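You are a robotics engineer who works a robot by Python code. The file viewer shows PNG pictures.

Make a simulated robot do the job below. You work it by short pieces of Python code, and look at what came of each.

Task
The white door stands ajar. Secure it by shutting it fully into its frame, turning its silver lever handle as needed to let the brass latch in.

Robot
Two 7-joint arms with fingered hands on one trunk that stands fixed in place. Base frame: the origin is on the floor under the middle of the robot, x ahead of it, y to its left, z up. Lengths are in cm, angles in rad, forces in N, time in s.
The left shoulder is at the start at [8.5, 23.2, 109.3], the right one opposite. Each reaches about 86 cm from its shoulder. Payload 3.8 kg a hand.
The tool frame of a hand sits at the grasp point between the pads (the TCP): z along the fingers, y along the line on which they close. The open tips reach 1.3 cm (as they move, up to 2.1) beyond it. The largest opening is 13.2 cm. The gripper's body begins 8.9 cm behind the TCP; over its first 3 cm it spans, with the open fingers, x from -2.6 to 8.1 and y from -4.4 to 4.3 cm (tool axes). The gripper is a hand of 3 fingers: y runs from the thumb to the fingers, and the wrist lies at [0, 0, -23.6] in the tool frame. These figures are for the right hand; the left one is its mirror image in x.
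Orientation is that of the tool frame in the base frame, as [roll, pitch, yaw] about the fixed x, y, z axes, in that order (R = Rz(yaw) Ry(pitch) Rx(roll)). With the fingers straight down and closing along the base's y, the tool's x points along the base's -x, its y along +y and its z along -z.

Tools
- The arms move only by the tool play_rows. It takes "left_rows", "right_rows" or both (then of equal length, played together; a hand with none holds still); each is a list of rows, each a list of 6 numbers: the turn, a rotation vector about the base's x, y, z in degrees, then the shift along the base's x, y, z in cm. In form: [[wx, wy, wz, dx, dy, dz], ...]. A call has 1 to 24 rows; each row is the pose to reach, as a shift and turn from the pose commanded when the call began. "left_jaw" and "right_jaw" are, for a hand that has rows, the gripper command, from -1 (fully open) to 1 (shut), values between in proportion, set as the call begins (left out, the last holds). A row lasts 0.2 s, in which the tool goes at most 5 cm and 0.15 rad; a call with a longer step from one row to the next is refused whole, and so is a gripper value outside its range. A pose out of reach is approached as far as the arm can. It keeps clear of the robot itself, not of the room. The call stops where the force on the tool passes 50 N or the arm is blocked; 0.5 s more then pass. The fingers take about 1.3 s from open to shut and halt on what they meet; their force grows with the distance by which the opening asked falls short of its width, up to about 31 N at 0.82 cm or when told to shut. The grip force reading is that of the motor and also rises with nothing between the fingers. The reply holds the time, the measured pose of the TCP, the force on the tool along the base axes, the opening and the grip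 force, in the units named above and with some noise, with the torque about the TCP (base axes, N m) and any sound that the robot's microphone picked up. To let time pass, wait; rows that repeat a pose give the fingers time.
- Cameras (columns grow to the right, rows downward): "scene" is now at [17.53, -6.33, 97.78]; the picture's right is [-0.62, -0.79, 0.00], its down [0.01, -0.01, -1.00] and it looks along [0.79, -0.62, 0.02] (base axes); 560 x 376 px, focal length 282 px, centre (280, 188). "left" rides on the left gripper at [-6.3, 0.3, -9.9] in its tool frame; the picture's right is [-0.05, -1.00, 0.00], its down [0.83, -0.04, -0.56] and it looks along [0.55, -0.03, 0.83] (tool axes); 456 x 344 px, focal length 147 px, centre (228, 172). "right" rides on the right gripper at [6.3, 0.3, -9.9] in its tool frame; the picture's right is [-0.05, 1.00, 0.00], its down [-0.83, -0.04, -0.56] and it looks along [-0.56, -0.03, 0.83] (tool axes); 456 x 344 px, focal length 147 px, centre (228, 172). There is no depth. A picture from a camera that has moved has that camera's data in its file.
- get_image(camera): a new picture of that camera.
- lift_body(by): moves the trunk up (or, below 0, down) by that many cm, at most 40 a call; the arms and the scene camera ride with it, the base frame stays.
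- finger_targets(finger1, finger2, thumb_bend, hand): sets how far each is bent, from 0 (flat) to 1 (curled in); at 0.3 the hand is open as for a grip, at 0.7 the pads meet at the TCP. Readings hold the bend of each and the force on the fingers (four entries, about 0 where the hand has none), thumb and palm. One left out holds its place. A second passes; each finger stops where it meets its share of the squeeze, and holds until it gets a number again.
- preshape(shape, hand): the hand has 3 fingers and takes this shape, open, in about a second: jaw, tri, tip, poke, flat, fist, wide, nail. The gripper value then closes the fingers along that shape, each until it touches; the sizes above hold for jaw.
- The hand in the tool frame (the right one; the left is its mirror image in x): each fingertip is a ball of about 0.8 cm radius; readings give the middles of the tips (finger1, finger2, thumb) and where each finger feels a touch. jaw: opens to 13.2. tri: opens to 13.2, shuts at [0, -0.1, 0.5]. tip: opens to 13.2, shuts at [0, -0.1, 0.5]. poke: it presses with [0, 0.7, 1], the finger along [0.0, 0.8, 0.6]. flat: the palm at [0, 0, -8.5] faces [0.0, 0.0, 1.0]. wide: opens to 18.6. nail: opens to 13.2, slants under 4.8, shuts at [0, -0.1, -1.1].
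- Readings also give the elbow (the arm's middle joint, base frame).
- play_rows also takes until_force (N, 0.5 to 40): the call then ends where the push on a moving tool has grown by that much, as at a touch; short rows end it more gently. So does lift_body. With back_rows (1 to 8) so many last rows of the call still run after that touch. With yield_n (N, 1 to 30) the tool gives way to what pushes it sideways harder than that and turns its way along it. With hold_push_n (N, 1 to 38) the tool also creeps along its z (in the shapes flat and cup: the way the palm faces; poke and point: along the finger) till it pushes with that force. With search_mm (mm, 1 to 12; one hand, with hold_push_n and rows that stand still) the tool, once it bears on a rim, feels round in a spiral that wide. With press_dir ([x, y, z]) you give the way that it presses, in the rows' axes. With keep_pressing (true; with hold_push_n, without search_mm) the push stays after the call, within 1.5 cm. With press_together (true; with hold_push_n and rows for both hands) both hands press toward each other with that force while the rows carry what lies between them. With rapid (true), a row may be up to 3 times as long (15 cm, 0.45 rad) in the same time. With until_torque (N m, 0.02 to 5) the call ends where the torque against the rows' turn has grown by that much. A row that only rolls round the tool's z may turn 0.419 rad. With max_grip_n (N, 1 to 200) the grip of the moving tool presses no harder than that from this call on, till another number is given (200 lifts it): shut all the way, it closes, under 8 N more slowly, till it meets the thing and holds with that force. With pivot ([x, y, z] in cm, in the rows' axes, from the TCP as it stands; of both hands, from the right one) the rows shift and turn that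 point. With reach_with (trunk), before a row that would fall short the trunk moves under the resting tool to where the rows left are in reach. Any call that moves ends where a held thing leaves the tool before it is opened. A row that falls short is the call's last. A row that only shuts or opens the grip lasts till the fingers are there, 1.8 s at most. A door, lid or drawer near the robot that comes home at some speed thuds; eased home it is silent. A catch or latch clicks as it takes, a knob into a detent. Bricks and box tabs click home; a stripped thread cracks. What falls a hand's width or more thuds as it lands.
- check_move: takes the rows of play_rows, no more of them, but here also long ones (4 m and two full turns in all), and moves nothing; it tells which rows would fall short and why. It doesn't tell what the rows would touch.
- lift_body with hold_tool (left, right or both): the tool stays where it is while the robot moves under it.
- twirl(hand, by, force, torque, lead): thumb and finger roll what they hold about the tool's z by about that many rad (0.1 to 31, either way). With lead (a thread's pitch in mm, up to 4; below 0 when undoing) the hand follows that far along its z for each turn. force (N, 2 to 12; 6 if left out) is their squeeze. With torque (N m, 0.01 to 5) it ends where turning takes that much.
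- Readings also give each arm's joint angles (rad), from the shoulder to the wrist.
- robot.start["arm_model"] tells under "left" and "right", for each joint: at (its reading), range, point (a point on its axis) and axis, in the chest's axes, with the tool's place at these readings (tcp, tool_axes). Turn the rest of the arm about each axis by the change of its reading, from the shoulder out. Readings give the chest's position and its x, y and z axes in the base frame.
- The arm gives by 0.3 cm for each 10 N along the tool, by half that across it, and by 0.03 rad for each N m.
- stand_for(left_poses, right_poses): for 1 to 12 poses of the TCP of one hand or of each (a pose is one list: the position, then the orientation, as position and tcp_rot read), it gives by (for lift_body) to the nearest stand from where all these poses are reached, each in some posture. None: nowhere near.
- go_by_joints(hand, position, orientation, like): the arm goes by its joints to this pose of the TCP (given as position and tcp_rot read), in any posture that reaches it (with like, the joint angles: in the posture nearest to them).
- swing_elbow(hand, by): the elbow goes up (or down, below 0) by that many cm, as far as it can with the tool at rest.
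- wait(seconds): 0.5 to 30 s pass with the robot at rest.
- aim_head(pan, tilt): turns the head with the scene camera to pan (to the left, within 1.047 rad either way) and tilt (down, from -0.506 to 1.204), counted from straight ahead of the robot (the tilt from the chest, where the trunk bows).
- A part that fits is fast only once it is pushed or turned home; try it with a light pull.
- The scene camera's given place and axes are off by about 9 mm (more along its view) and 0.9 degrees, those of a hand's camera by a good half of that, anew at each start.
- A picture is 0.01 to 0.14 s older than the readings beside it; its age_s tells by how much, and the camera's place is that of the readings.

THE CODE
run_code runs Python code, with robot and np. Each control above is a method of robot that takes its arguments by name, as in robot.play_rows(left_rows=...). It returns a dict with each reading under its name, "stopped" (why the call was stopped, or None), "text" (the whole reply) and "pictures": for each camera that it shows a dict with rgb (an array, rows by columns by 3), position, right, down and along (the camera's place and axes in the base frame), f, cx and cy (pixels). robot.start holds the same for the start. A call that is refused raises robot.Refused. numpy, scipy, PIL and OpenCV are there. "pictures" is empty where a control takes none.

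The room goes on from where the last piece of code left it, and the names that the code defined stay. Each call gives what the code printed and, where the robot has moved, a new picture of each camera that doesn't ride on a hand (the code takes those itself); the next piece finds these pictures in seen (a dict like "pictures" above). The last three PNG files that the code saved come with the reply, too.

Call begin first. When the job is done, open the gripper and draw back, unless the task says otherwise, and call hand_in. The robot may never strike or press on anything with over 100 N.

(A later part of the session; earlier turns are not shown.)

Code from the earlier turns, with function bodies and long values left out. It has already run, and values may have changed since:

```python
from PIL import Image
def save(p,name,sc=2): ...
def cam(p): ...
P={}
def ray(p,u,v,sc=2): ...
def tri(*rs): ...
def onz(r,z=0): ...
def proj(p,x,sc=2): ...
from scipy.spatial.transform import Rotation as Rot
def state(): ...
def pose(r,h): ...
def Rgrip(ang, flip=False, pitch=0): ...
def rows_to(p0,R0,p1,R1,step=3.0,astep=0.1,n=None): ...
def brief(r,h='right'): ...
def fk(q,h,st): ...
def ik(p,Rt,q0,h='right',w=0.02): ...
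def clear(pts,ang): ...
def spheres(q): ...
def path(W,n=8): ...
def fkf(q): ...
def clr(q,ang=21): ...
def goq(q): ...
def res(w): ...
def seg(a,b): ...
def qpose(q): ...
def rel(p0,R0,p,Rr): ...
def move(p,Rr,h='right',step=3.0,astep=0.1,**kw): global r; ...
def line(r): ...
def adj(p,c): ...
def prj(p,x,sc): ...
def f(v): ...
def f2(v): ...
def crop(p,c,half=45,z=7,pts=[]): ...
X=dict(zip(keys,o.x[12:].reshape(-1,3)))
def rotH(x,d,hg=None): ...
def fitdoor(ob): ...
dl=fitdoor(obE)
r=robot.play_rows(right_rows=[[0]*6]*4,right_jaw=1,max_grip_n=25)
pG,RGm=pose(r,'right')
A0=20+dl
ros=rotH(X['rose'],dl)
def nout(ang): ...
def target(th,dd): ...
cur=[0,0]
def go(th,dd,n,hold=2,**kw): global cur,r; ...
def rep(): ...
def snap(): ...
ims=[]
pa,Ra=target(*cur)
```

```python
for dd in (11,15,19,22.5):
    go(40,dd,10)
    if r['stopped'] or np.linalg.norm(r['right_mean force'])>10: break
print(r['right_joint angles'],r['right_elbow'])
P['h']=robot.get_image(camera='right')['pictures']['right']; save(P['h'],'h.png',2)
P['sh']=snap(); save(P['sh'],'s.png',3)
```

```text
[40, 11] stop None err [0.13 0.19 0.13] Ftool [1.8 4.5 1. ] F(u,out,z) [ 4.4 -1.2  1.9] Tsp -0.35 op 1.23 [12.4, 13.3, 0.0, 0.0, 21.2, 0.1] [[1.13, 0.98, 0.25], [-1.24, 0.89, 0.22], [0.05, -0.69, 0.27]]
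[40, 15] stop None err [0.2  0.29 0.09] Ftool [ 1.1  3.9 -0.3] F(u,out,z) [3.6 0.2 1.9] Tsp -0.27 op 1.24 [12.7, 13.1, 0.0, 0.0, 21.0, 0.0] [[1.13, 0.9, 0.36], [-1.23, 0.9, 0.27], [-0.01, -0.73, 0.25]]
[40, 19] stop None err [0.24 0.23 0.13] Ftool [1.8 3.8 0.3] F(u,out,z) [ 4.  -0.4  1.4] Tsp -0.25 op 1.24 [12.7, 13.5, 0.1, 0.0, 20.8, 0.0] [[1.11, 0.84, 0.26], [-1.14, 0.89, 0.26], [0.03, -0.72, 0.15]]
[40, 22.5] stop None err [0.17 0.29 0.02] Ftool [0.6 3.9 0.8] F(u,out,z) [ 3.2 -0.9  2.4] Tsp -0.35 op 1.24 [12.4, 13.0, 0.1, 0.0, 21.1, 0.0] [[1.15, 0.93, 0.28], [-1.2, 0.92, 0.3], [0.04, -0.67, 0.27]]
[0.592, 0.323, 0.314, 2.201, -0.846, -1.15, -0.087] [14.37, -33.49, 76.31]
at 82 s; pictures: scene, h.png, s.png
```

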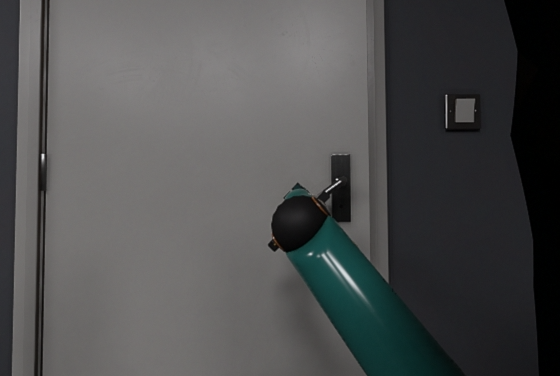

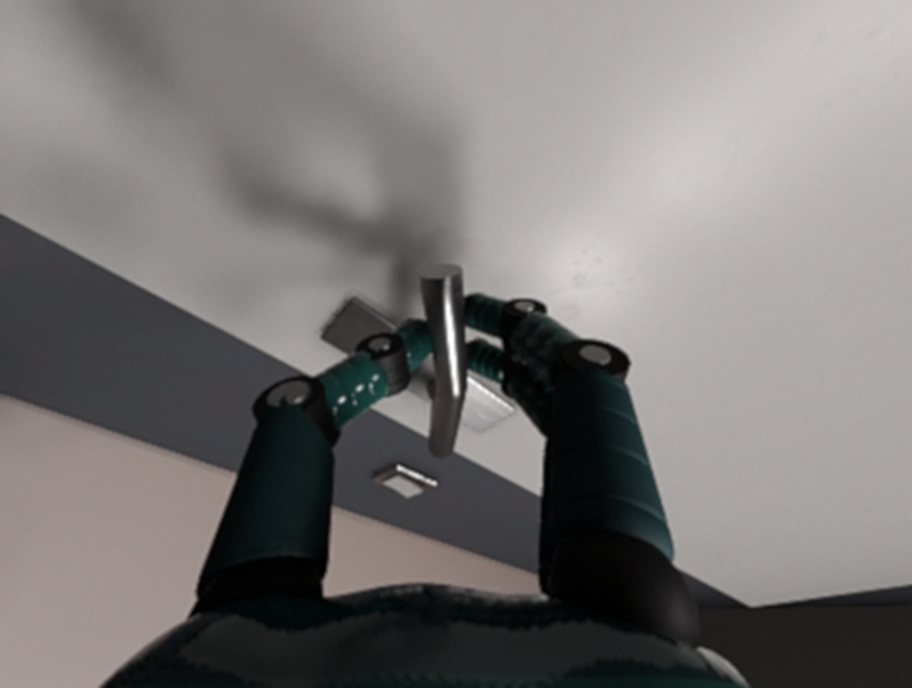

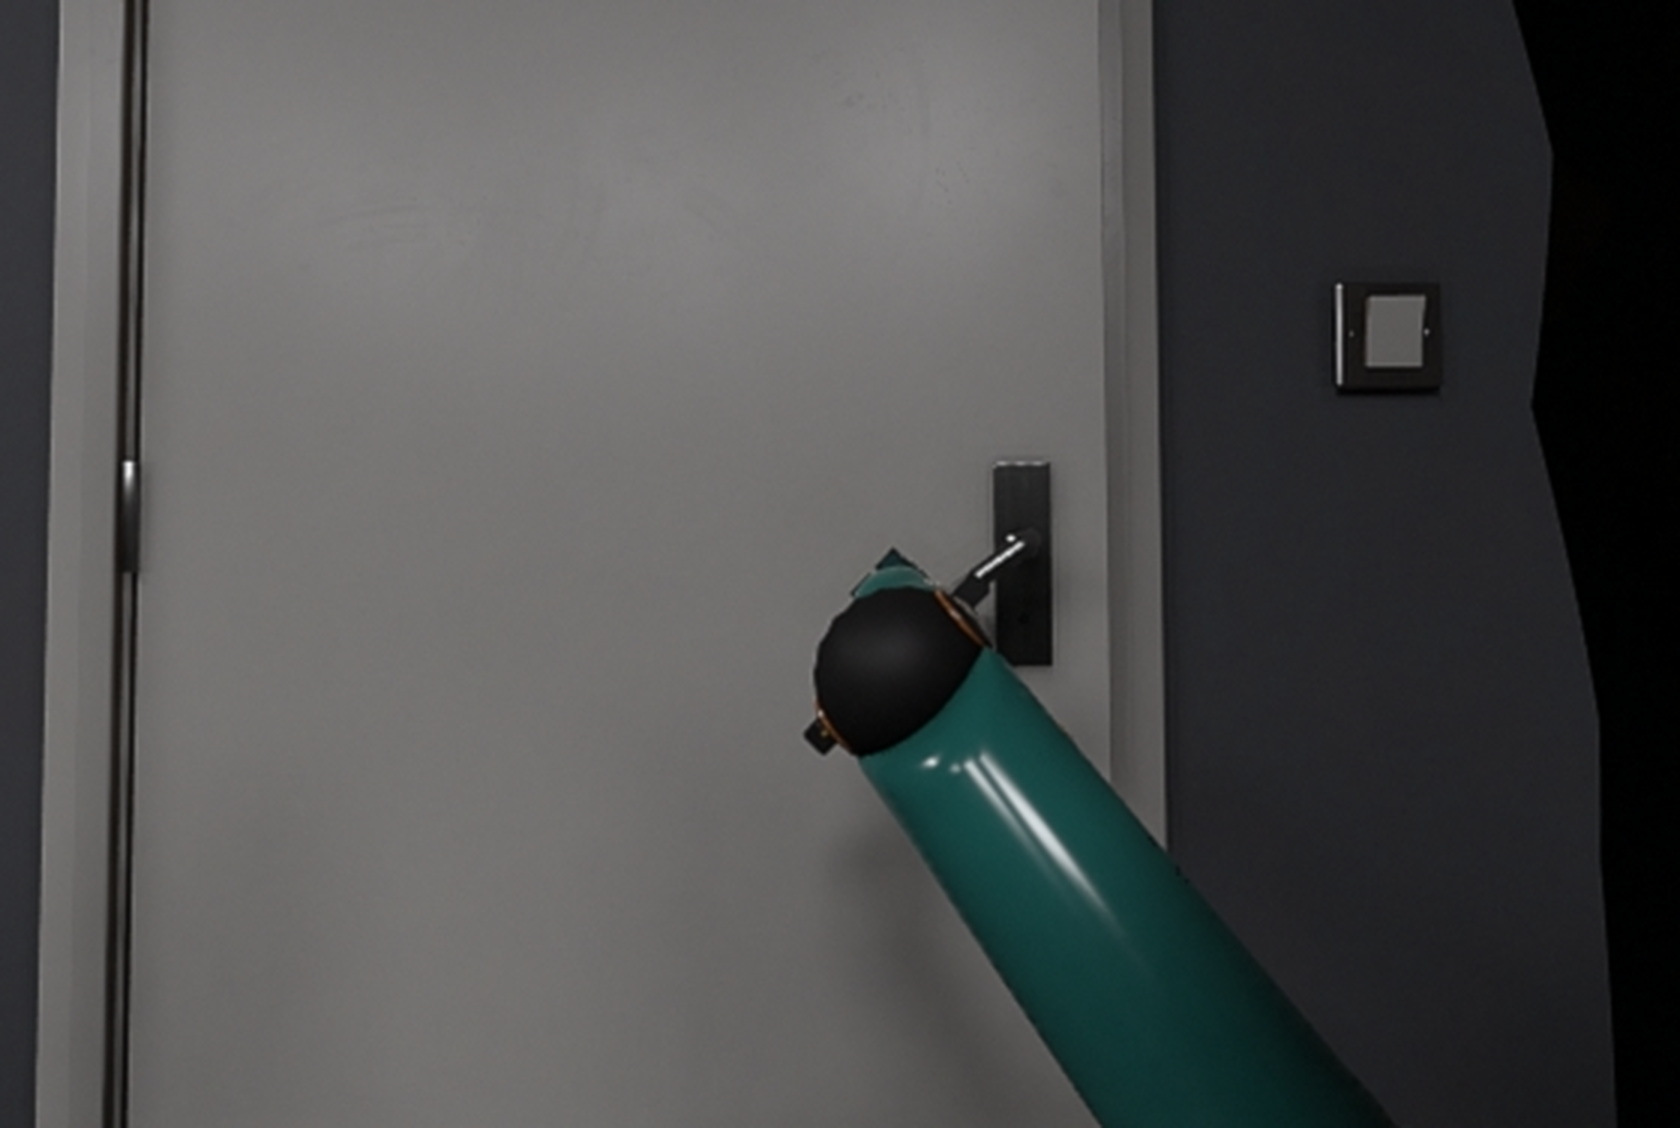

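```python
def sync():
    global cur
    p,_=pose(r,'right')
    ds=np.arange(cur[1]-4,cur[1]+1,0.02); cur=[cur[0],float(ds[np.argmin([np.linalg.norm(target(cur[0],d)[0]-p) for d in ds])])]; print('sync',cur)
for dd in (24,25.5,26.5,27.5,28.5,29.5,30.5):
    go(40.5,dd,7,until_force=6)
    if r['stopped']: sync(); break
    F=np.array(r.get('right_mean force',r['right_force']))
    if F@nout(A0+dd)>4: break
P['h']=robot.get_image(camera='right')['pictures']['right']; save(P['h'],'h.png',2)
P['sh']=snap(); save(P['sh'],'s.png',3)
print(r['text'][-400:])
```

```text
[40.5, 24] stop None err [0.45 0.33 0.14] Ftool [2.8 4.7 0.1] F(u,out,z) [ 5.3 -0.4  1.3] Tsp -0.37 op 1.24 [12.4, 13.0, 0.0, 0.0, 20.1, 0.1] [[1.1, 0.9, 0.27], [-1.22, 0.96, 0.29], [-0.04, -0.61, 0.24]]
[40.5, 25.5] stop None err [0.43 0.33 0.09] Ftool [1.9 4.  0. ] F(u,out,z) [ 4.2 -0.2  1.4] Tsp -0.32 op 1.23 [12.4, 12.9, 0.1, 0.1, 20.5, 0.0] [[1.15, 0.84, 0.26], [-1.2, 0.87, 0.32], [-0.03, -0.64, 0.18]]
[40.5, 26.5] stop None err [0.26 0.23 0.03] Ftool [3.  4.6 0.3] F(u,out,z) [ 5.4 -0.6  1. ] Tsp -0.32 op 1.23 [12.5, 12.8, 0.1, 0.0, 20.0, 0.0] [[1.1, 0.93, 0.26], [-1.17, 0.91, 0.31], [0.01, -0.61, 0.22]]
[40.5, 27.5] stop None err [0.25 0.26 0.12] Ftool [ 1.6  5.9 -0.1] F(u,out,z) [ 5.4 -0.   2.9] Tsp -0.47 op 1.23 [12.3, 13.3, 0.0, 0.0, 19.6, 0.0] [[1.09, 0.9, 0.28], [-1.15, 0.87, 0.26], [0.03, -0.63, 0.23]]
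[40.5, 28.5] stop None err [0.25 0.45 0.03] Ftool [1.2 4.1 0. ] F(u,out,z) [ 3.8 -0.2  2. ] Tsp -0.36 op 1.23 [12.0, 12.6, 0.0, 0.1, 19.8, 0.0] [[1.17, 0.98, 0.36], [-1.18, 0.93, 0.29], [0.04, -0.59, 0.18]]
  !! heard: click
[40.5, 29.5] stop stopped in row 5 (right hand): the force on the tool changed by as much as was asked; the commanded pose now lies on the row's line, as far along as the tool got err [-0.35  0.77  0.03] Ftool [-1.2  3.  -0.6] F(u,out,z) [1.4 0.7 2.9] Tsp -0.31 op 0.54 [3.2, 0.0, 0.1, 0.1, 0.0, 0.0] [[1.19, 3.13, -4.43], None, None]
sync [40.5, 28.79999999999993]
a turn about the tool's z of: [6.283, -4.189]
trunk travel left (down, up): [-37.5, 10.6]
chest position: [4.05, 0.05, 107.47]
chest axes: [[0.893, -0.0001, -0.45], [0.0, 1.0, -0.0003], [0.45, 0.0003, 0.893]]
head pan, tilt: [-0.801, 0.0]
stopped in row 5 (right hand): the force on the tool changed by as much as was asked; the commanded pose now lies on the row's line, as far along as the tool got
at 93 s; pictures: scene, h.png, s.png
```

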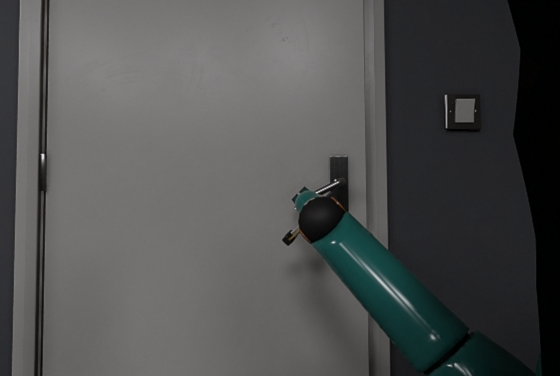

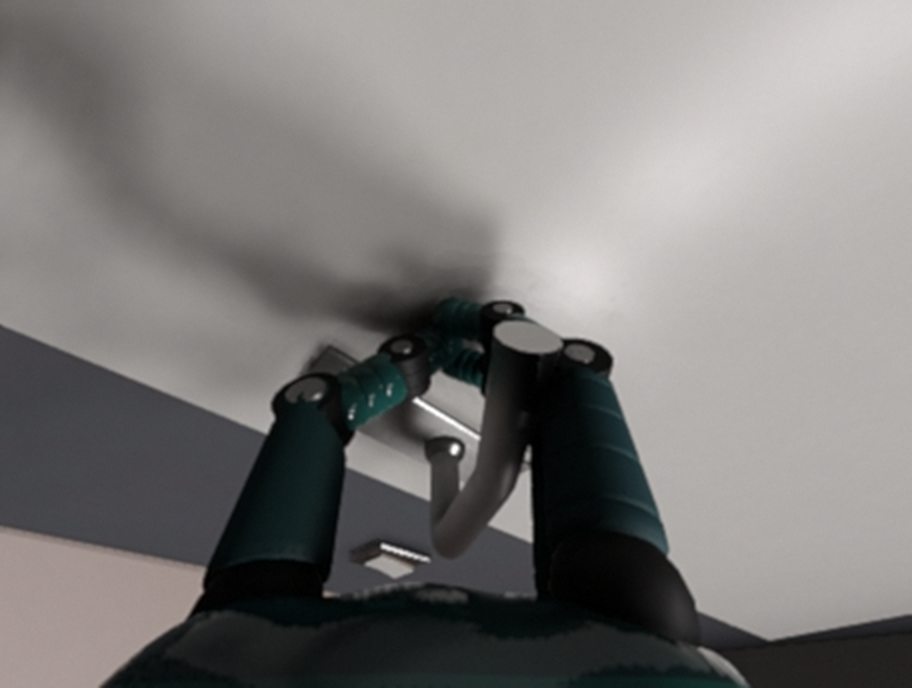

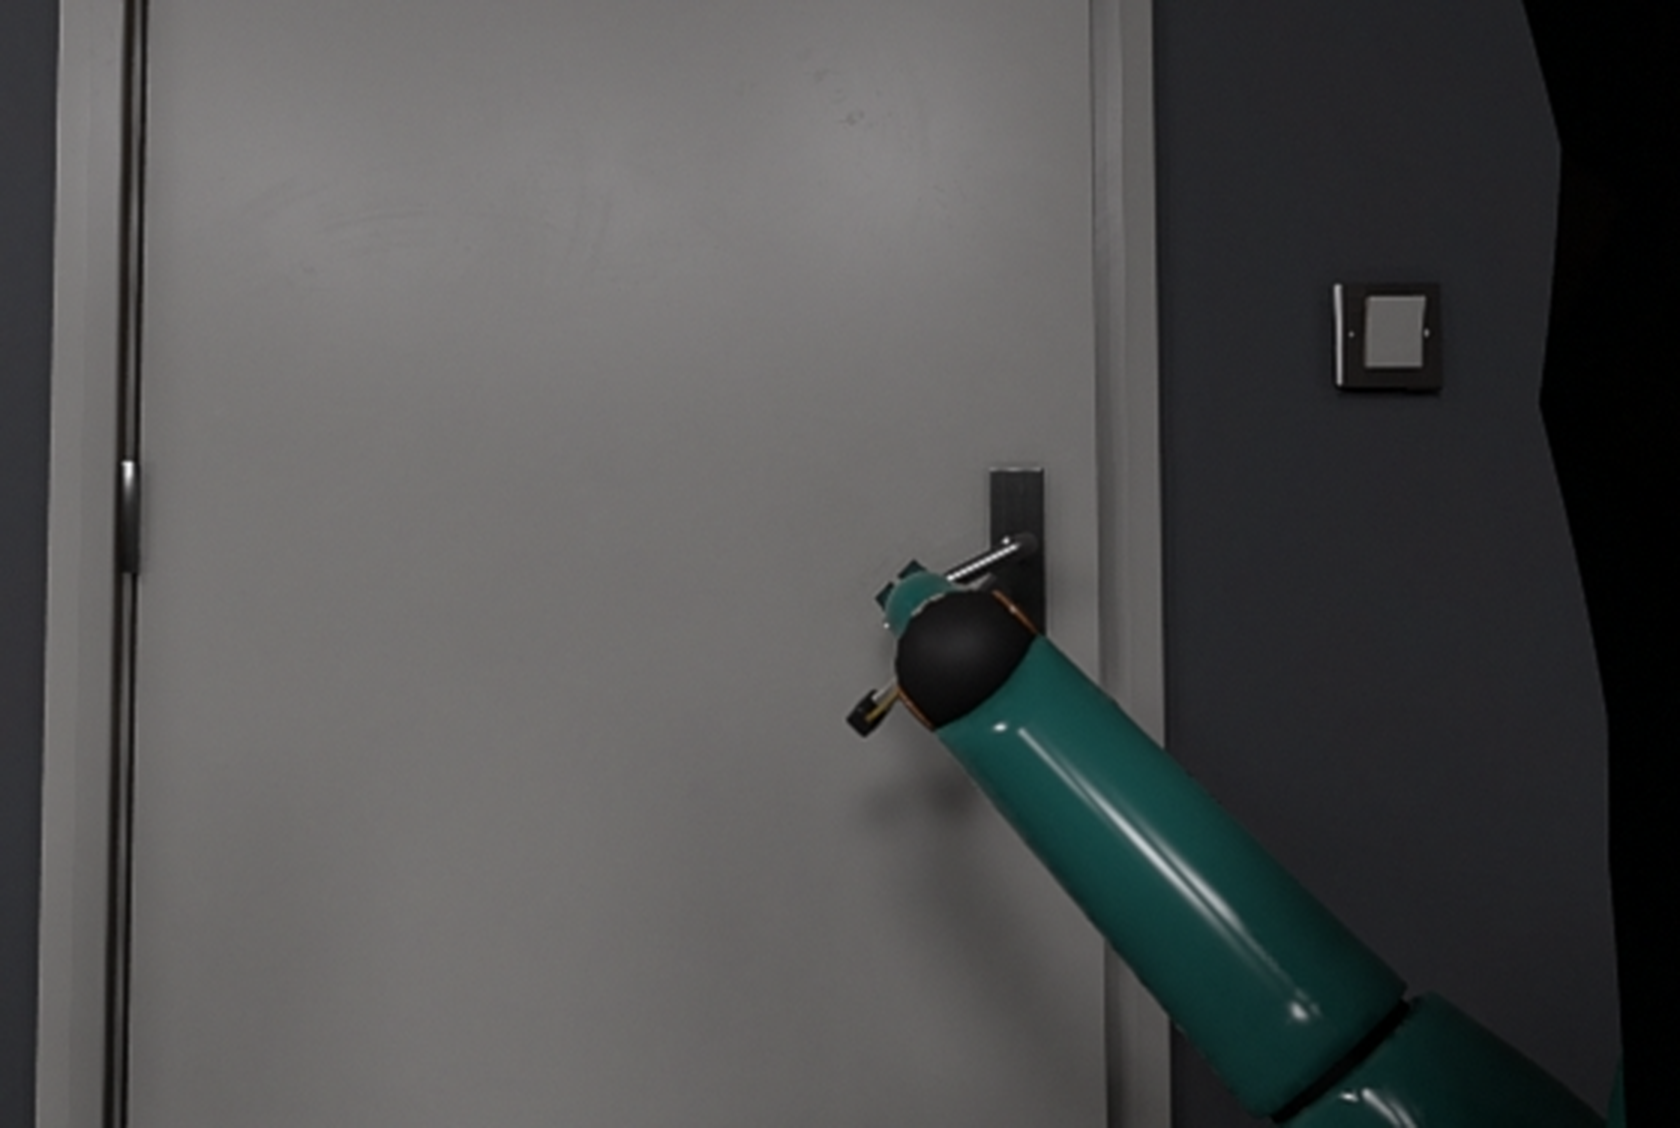

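```python
print(r['right_fingertips'],r['right_bend'],r['right_finger_force'])
def rep2():
    p,Rr=pose(r,'right'); F=np.array(r.get('right_mean force',r['right_force'])); T=np.array(r['right_ft_torque'])
    n=nout(45); uu=np.array([n[1],-n[0],0])
    print('t',r['t'],'stop',r['stopped'],'p(u,in,z)',np.round([p@uu,-p@n,p[2]],2),'Ftool',Rr.inv().apply(F).round(1),'F(u,out,z)',np.round([F@uu,F@n,F[2]],1),'op',r['right_opening'],r['right_finger forces'],r.get('right_touch'))
    for l in r['text'].split('\n'):
        if any(w in l.lower() for w in ['sound','click','thud','heard','short']): print('  !!',l)
print('pinch 28.5 in', -target(40.5,28.5)[0]@nout(45)); rep2()
p0,R0=pose(r,'right')
def shift(v,n,hold=2,**kw):
    global r
    rows=[[0,0,0]+list(np.array(v)*k/n) for k in range(1,n+1)]; rows+=[rows[-1]]*hold
    r=robot.play_rows(right_rows=rows,**kw); rep2()
ydn=R0.apply([0,-1,0]); n_=nout(41.6); ydn-= (ydn@n_)*n_; ydn/=np.linalg.norm(ydn)
for d in (1.0,0.6,0.4,0.3):
    shift(ydn*d,3)
    if np.linalg.norm(r['right_mean force'])>7: break
P['h']=robot.get_image(camera='right')['pictures']['right']; save(P['h'],'h.png',2)
P['sh']=snap(); save(P['sh'],'s.png',3)
```

```text
[[1.12, 0.39, 0.08], [-1.19, 0.34, 0.14], [0.01, -0.06, -0.1]] [0.73, 0.73, 0.74] 25.2
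pinch 28.5 in 79.64524341283051
t 93.2 stop stopped in row 5 (right hand): the force on the tool changed by as much as was asked; the commanded pose now lies on the row's line, as far along as the tool got p(u,in,z) [-1.58 79.99 96.44] Ftool [-1.2  3.  -0.6] F(u,out,z) [1.4 0.7 2.9] op 0.54 [3.2, 0.0, 0.1, 0.1, 0.0, 0.0] [[1.19, 3.13, -4.43], None, None]
t 94.5 stop None p(u,in,z) [-2.16 80.16 95.78] Ftool [1.6 4.5 0.1] F(u,out,z) [ 4.4 -0.3  1.9] op 0.14 [2.4, 2.2, 0.0, 0.0, 0.0, 0.1] [[1.25, 2.85, -4.28], [-1.08, 2.8, -4.58], None]
t 95.5 stop None p(u,in,z) [-2.55 80.08 95.45] Ftool [1.8 5.3 0.5] F(u,out,z) [ 5.  -0.6  2.3] op 0.0 [1.0, 4.5, 0.0, 0.0, 0.0, 0.0] [[1.09, 2.81, -4.29], [-1.23, 2.91, -4.45], None]
t 96.6 stop None p(u,in,z) [-2.66 80.02 95.32] Ftool [ 3.2 11.7  0.9] F(u,out,z) [10.7 -1.2  5.7] op 0.0 [3.0, 8.9, 0.0, 0.1, 0.0, 0.0] [[1.11, 2.93, -4.36], [-1.2, 3.08, -4.55], None]
at 97 s; pictures: scene, h.png, s.png
```

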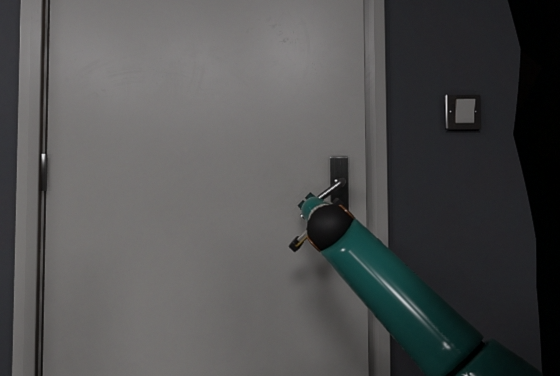

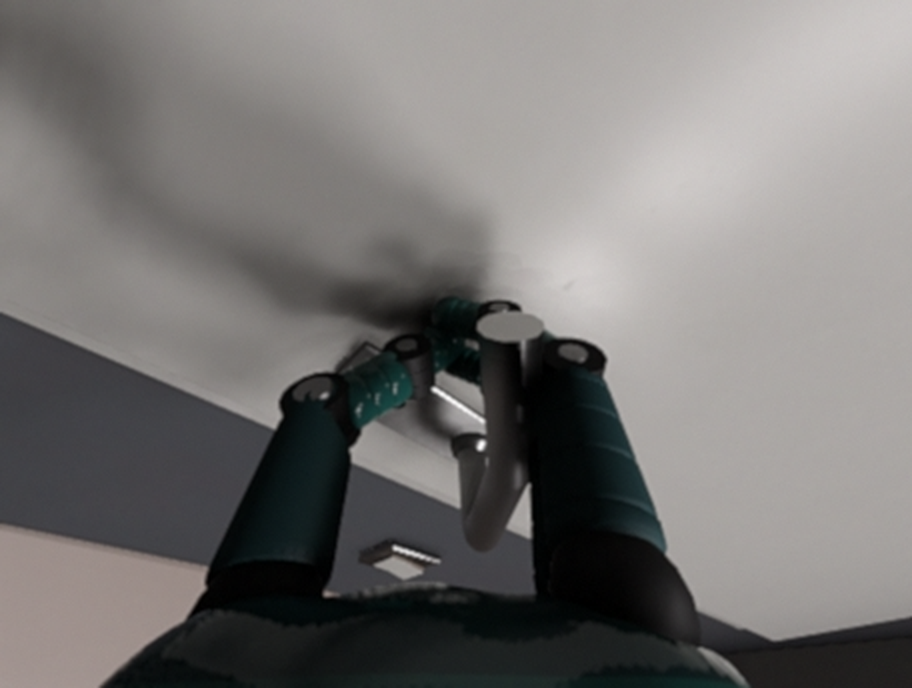

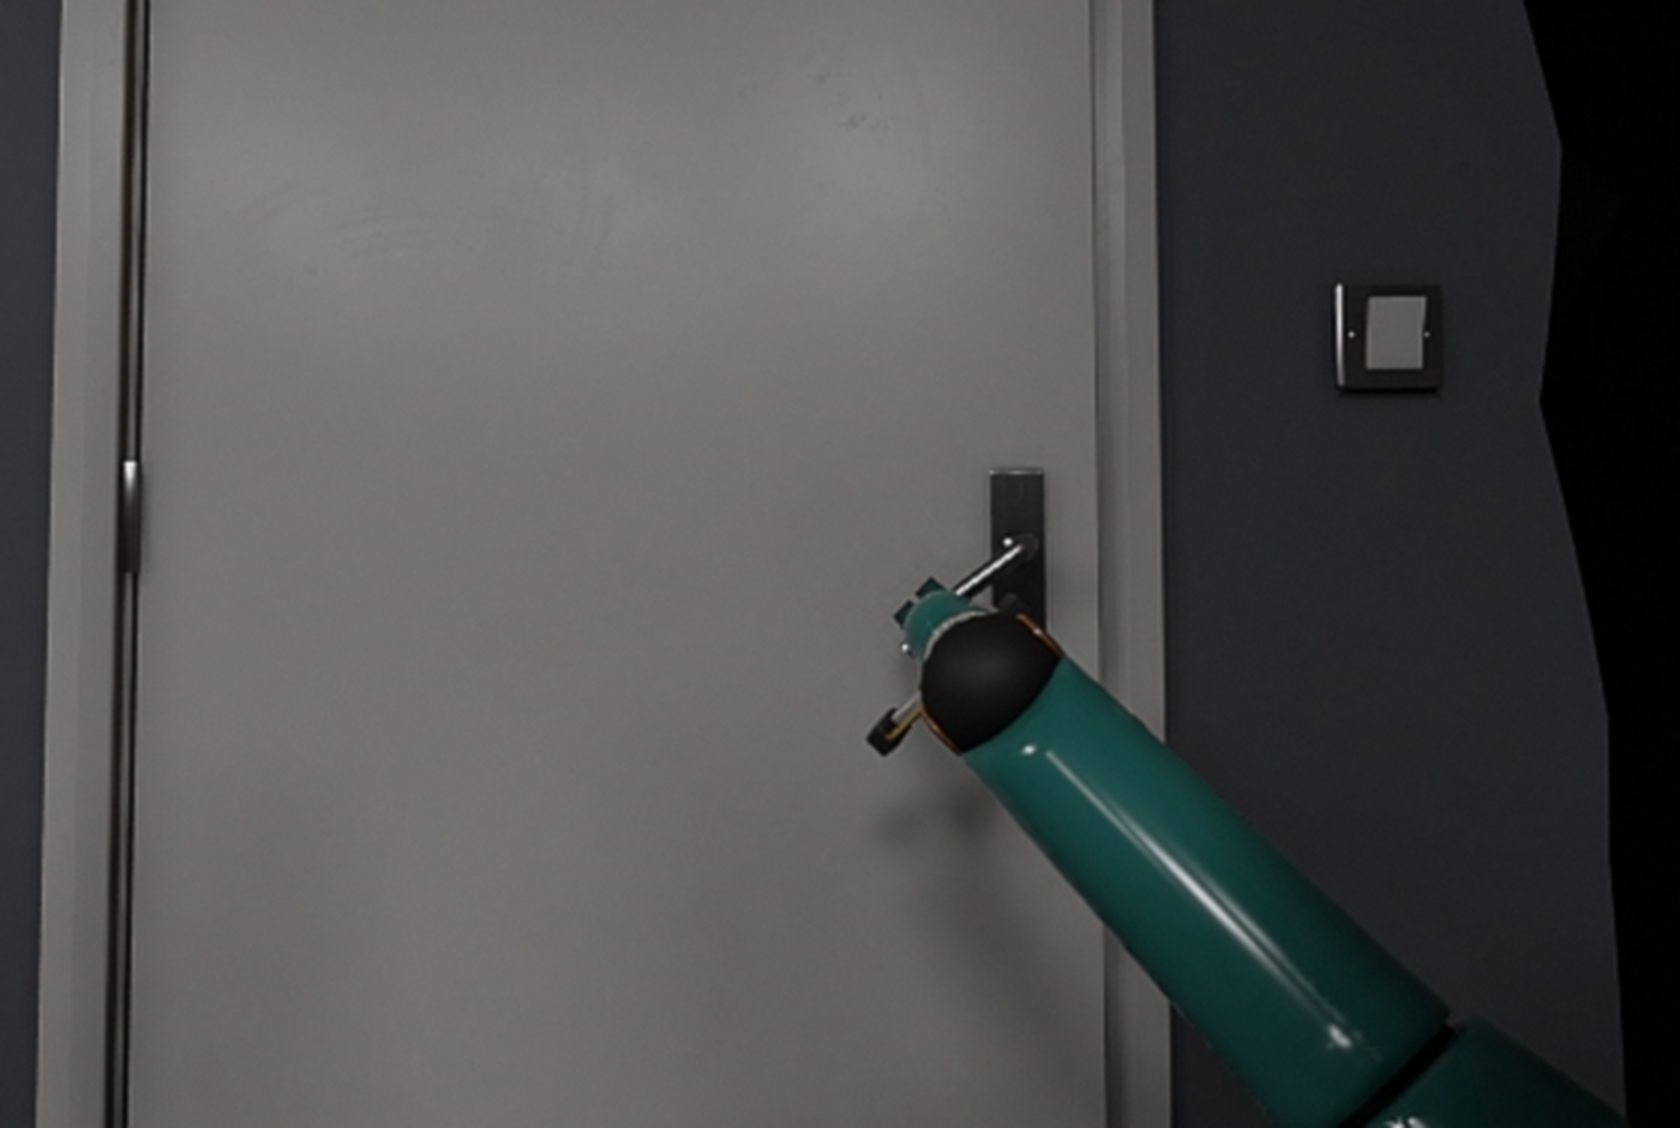

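```python
shift(-ydn*0.22,2)
def arc(dd,n,hold=2,**kw):
    global r
    p0,R0=pose(r,'right')
    rows=[[0,0,dd*k/n]+list(rotH(p0,dd*k/n)-p0) for k in range(1,n+1)]; rows+=[rows[-1]]*hold
    r=robot.play_rows(right_rows=rows,**kw); rep2()
for dd in (1.2,1.2,0.8,0.5,0.4,0.3,0.3,0.3,0.3):
    arc(dd,6 if dd>0.6 else 4,until_force=6)
    F=np.array(r.get('right_mean force',r['right_force']))
    if r['stopped'] or F@nout(45)>4: break
P['h']=robot.get_image(camera='right')['pictures']['right']; save(P['h'],'h.png',2)
P['sh']=snap(); save(P['sh'],'s.png',3)
```

```text
t 97.5 stop None p(u,in,z) [-2.63 80.02 95.34] Ftool [2.3 8.  1.3] F(u,out,z) [ 7.4 -1.5  3.9] op 0.0 [1.8, 6.0, 0.0, 0.0, 0.0, 0.0] [[1.12, 2.88, -4.3], [-1.16, 2.93, -4.5], None]
t 99.3 stop None p(u,in,z) [-2.76 81.32 95.25] Ftool [1.8 6.8 1.2] F(u,out,z) [ 6.2 -1.2  3.4] op 0.0 [1.9, 5.9, 0.0, 0.1, 0.0, 0.0] [[1.16, 2.84, -3.84], [-1.18, 2.91, -4.46], None]
t 101.1 stop None p(u,in,z) [-2.68 82.85 95.45] Ftool [2.8 6.  0.7] F(u,out,z) [ 6.3 -0.6  2.1] op 0.0 [1.6, 5.2, 0.0, 0.0, 0.0, 0.1] [[1.03, 2.86, -4.22], [-1.25, 2.88, -4.56], None]
t 102.9 stop None p(u,in,z) [-2.74 83.8  95.35] Ftool [2.7 6.  0.7] F(u,out,z) [ 6.2 -0.6  2.2] op 0.0 [1.6, 4.7, 0.0, 0.0, 0.0, 0.0] [[1.21, 2.89, -3.83], [-1.23, 3.0, -4.43], None]
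t 104.5 stop stopped in row 5 (right hand): the force on the tool changed by as much as was asked; the commanded pose now lies on the row's line, as far along as the tool got p(u,in,z) [-2.79 84.03 95.49] Ftool [ 0.9  4.2 -1.4] F(u,out,z) [3.7 1.6 2.2] op 0.0 [1.2, 3.6, 0.0, 0.1, 0.1, 0.0] [[1.12, 2.8, -4.21], [-1.19, 2.91, -4.49], None]
at 104 s; pictures: scene, h.png, s.png
```

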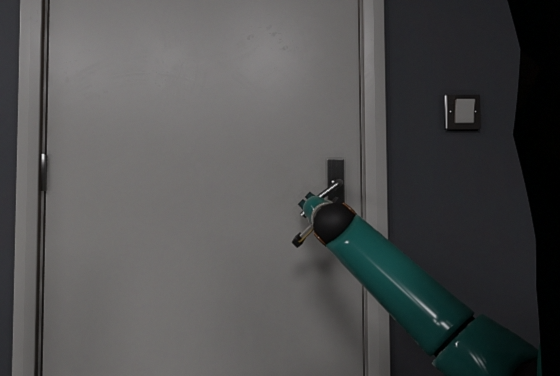

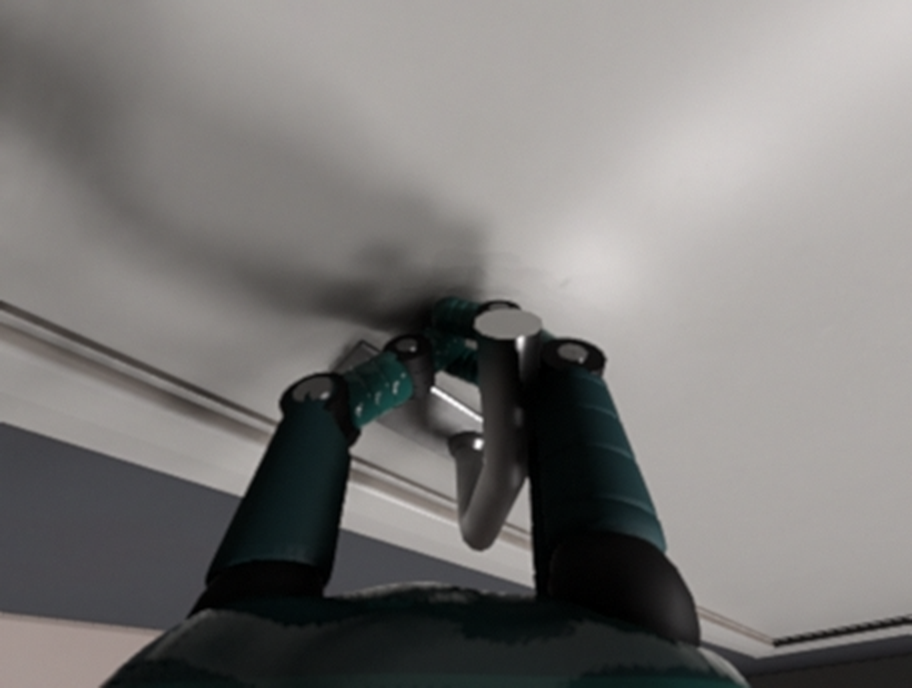

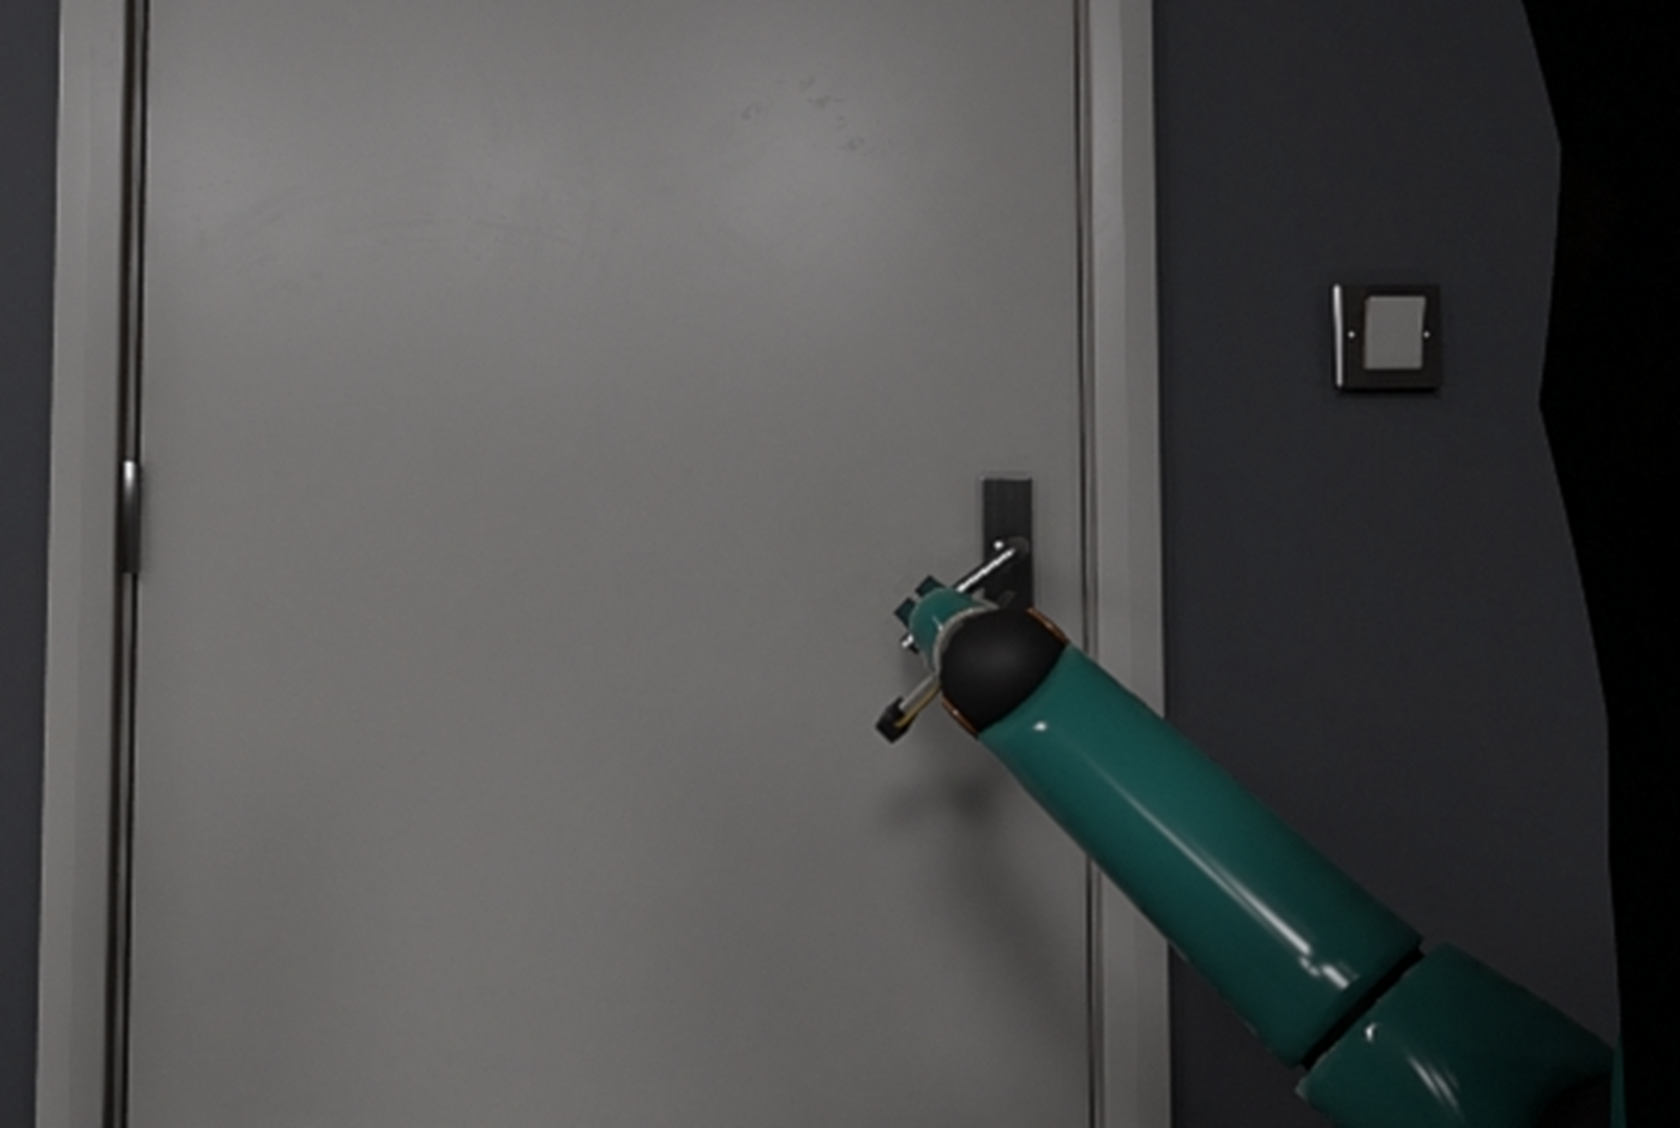

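```python
nin=-nout(45)
for i in range(7):
    shift(nin*0.12,2,hold=3)
    F=np.array(r.get('right_mean force',r['right_force']))
    if r['stopped'] or F@nout(45)>8: break
print(r['right_fingertips'])
P['h']=robot.get_image(camera='right')['pictures']['right']; save(P['h'],'h.png',2)
```

```text
t 105.5 stop None p(u,in,z) [-2.75 84.07 95.51] Ftool [ 0.1  3.7 -3.3] F(u,out,z) [2.8 3.5 2.3] op 0.0 [1.1, 3.3, 0.0, 0.0, 0.1, 0.1] [[1.11, 2.81, -4.35], [-1.15, 2.89, -4.5], None]
t 106.6 stop None p(u,in,z) [-2.79 84.05 95.5 ] Ftool [ 0.6  4.8 -5.6] F(u,out,z) [3.8 5.8 2.6] op 0.0 [1.2, 3.6, 0.1, 0.0, 0.0, 0.0] [[1.14, 2.73, -4.45], [-1.19, 2.86, -4.46], None]
t 107.7 stop None p(u,in,z) [-2.78 84.05 95.5 ] Ftool [ 0.6  4.5 -8.5] F(u,out,z) [3.6 8.6 2.3] op 0.0 [1.2, 3.7, 0.0, 0.0, 0.1, 0.0] [[1.09, 2.9, -4.39], [-1.19, 2.83, -4.64], None]
[[1.19, 0.34, 0.15], [-1.22, 0.26, 0.11], [0.0, -0.01, 0.04]]
at 108 s; pictures: scene, h.png
```

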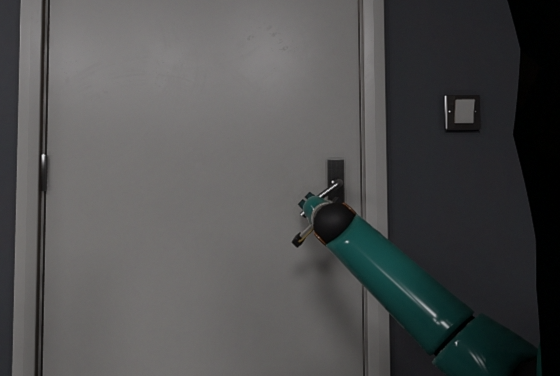

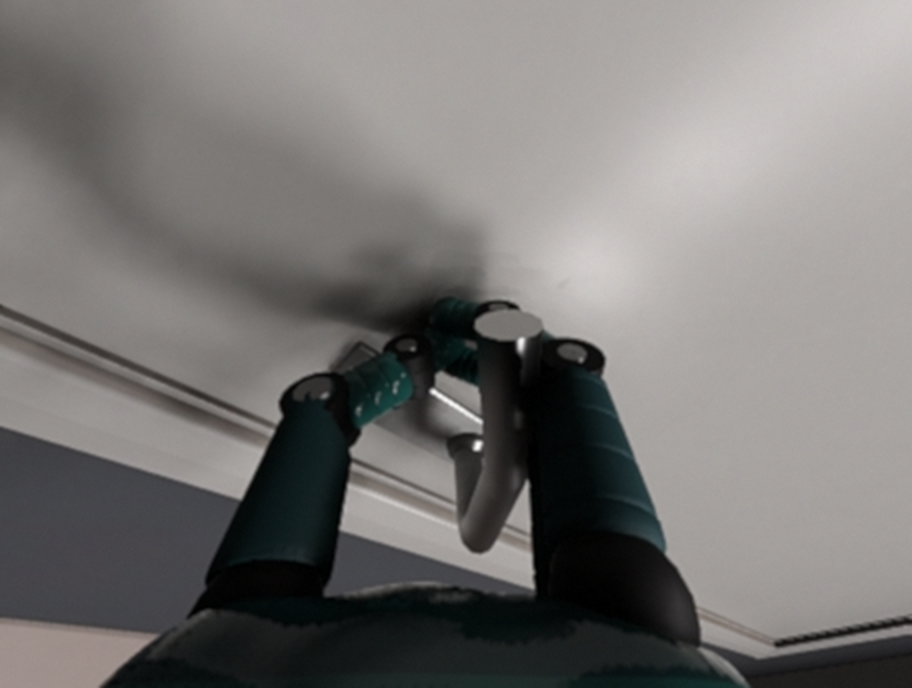

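```python
shift(-nin*0.18,2,hold=3)
sp=rotH(ros,28.3); nC=nout(45.3); print(sp)
def turn(th,n,hold=3,dn=0,**kw):
    global r
    p0,R0=pose(r,'right'); rows=[]
    for k in range(1,n+1):
        rv=nC*np.radians(th*k/n); rows.append(list(np.degrees(rv))+list(sp+Rot.from_rotvec(rv).apply(p0-sp)-p0-nC*dn*k/n))
    rows+=[rows[-1]]*hold
    r=robot.play_rows(right_rows=rows,**kw); rep2()
for th in (-8,-10,-10,-10,-8):
    F=np.array(r.get('right_mean force',r['right_force']))
    turn(th,5,dn=float(np.clip((4-F@nC)*0.03,-0.15,0.12)))
    if r['stopped'] or np.linalg.norm(r['right_force'])>18: break
P['h']=robot.get_image(camera='right')['pictures']['right']; save(P['h'],'h.png',2)
P['sh']=snap(); save(P['sh'],'s.png',3)
```

```text
t 108.8 stop None p(u,in,z) [-2.79 84.04 95.49] Ftool [ 0.5  5.3 -4.6] F(u,out,z) [4.2 4.8 3.1] op 0.0 [1.3, 3.8, 0.0, 0.0, 0.0, 0.0] [[1.1, 2.85, -4.43], [-1.26, 2.85, -4.48], None]
[ 54.12034603 -65.66683537 102.00272384]
t 110.5 stop None p(u,in,z) [-2.02 84.08 96.19] Ftool [ 1.8  2.8 -2.5] F(u,out,z) [3.1 2.5 0.9] op 0.0 [1.4, 2.3, 0.0, 0.1, 0.1, 0.0] [[1.07, 2.79, -4.34], [-1.21, 2.83, -4.44], None]
t 112.2 stop None p(u,in,z) [-1.12 84.13 97.26] Ftool [ 1.1  1.5 -5.2] F(u,out,z) [1.8 5.2 0.5] op 0.0 [1.1, 1.9, 0.0, 0.0, 0.0, 0.1] [[1.06, 2.74, -4.4], [-1.26, 2.76, -4.57], None]
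t 113.9 stop None p(u,in,z) [-0.29 84.11 98.58] Ftool [ 1.4  0.1 -5.2] F(u,out,z) [ 1.4  5.1 -0.5] op 0.0 [0.9, 1.5, 0.0, 0.1, 0.0, 0.1] [[1.09, 2.72, -4.39], [-1.09, 2.79, -4.65], None]
t 115.6 stop None p(u,in,z) [7.000e-02 8.407e+01 9.988e+01] Ftool [ 0.8  0.7 -2.6] F(u,out,z) [1.  2.6 0.4] op 0.0 [0.2, 1.1, 0.1, 0.0, 0.0, 0.0] [None, [-1.12, 2.77, -4.63], None]
t 117.3 stop None p(u,in,z) [  0.21  84.1  101.1 ] Ftool [-0.7 -1.7 -5.6] F(u,out,z) [-0.5  5.5 -1.9] op 0.0 [0.0, 0.0, 0.0, 0.0, 0.0, 0.0] None
  !! heard: thud
at 117 s; pictures: scene, h.png, s.png
```

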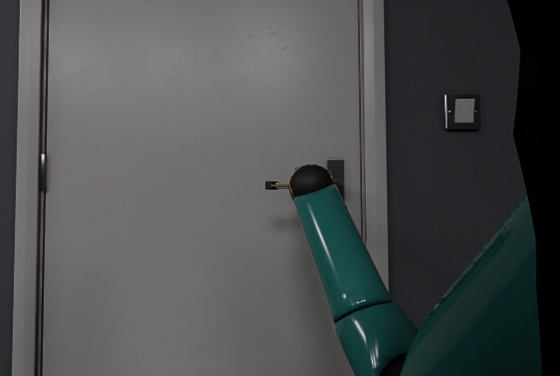

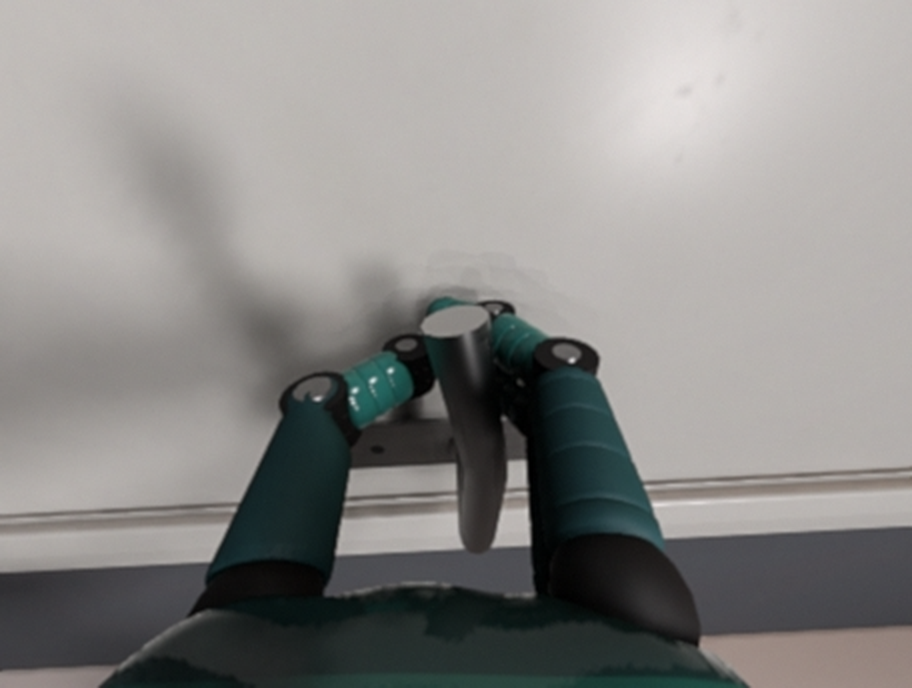

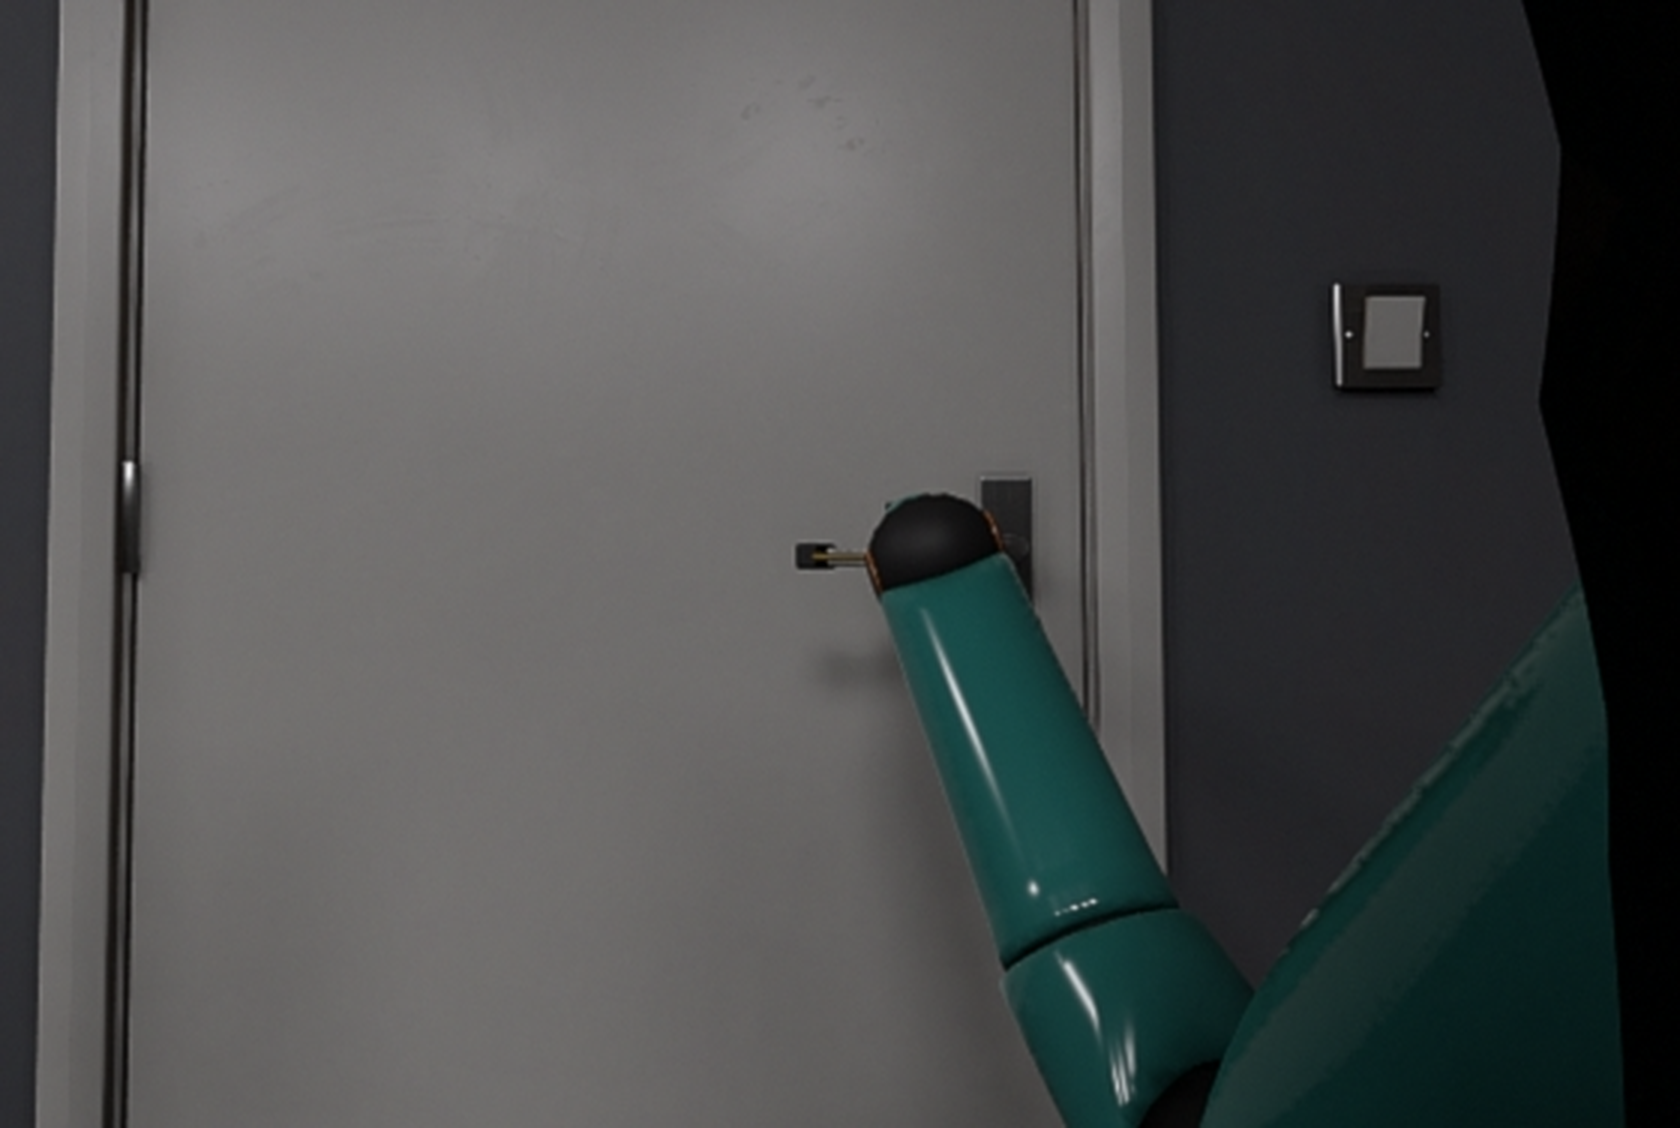

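```python
shift(nC*0.5,2); shift([0,0,0.85],2)
shift(nC*1.5,5,until_force=3)
for i in range(7):
    shift(nC*0.3,2,hold=3,until_force=4)
    F=np.array(r.get('right_mean force',r['right_force']))
    if F@nC<-4.5: break
P['h']=robot.get_image(camera='right')['pictures']['right']; save(P['h'],'h.png',2)
P['sh2']=snap(); save(P['sh2'],'s.png',3)
```

```text
t 118.2 stop None p(u,in,z) [  0.21  83.73 101.38] Ftool [-0.1  0.4  0.2] F(u,out,z) [-0.1 -0.2  0.4] op 0.0 [0.1, 0.0, 0.0, 0.0, 0.0, 0.1] None
t 119.1 stop None p(u,in,z) [  0.35  83.64 101.97] Ftool [ 0.2  0.2 -0.2] F(u,out,z) [0.2 0.2 0.2] op 0.0 [0.0, 0.0, 0.0, 0.0, 0.0, 0.0] None
t 120.7 stop None p(u,in,z) [  0.23  82.18 102.12] Ftool [-0.2 -0.7  0.8] F(u,out,z) [-0.2 -0.9 -0.7] op 0.0 [0.0, 0.0, 0.0, 0.0, 0.9, 0.0] [None, None, [0.14, -0.54, -2.21]]
t 121.9 stop None p(u,in,z) [  0.31  82.04 101.96] Ftool [-0.6 -1.3  1.6] F(u,out,z) [-0.7 -1.6 -1.2] op 0.0 [0.1, 0.1, 0.0, 0.0, 2.2, 0.0] [None, None, [0.13, -0.5, -2.15]]
t 123.1 stop None p(u,in,z) [  0.25  81.78 102.04] Ftool [-0.2 -2.8  3.1] F(u,out,z) [-0.3 -3.1 -2.7] op 0.0 [0.1, 0.1, 0.0, 0.0, 3.9, 0.1] [None, None, [0.14, -0.48, -1.98]]
t 124.3 stop None p(u,in,z) [  0.15  81.54 101.78] Ftool [-0.2 -3.   3.7] F(u,out,z) [-0.3 -3.8 -2.8] op 0.0 [0.1, 0.0, 0.1, 0.0, 2.5, 0.0] [None, None, [0.07, -0.53, -1.76]]
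t 125.5 stop None p(u,in,z) [  0.18  81.38 101.93] Ftool [-0.2 -3.3  5.4] F(u,out,z) [-0.4 -5.6 -3.2] op 0.0 [0.0, 0.0, 0.1, 0.0, 1.1, 0.0] [None, None, [0.12, -0.49, -1.68]]
at 126 s; pictures: scene, h.png, s.png
```

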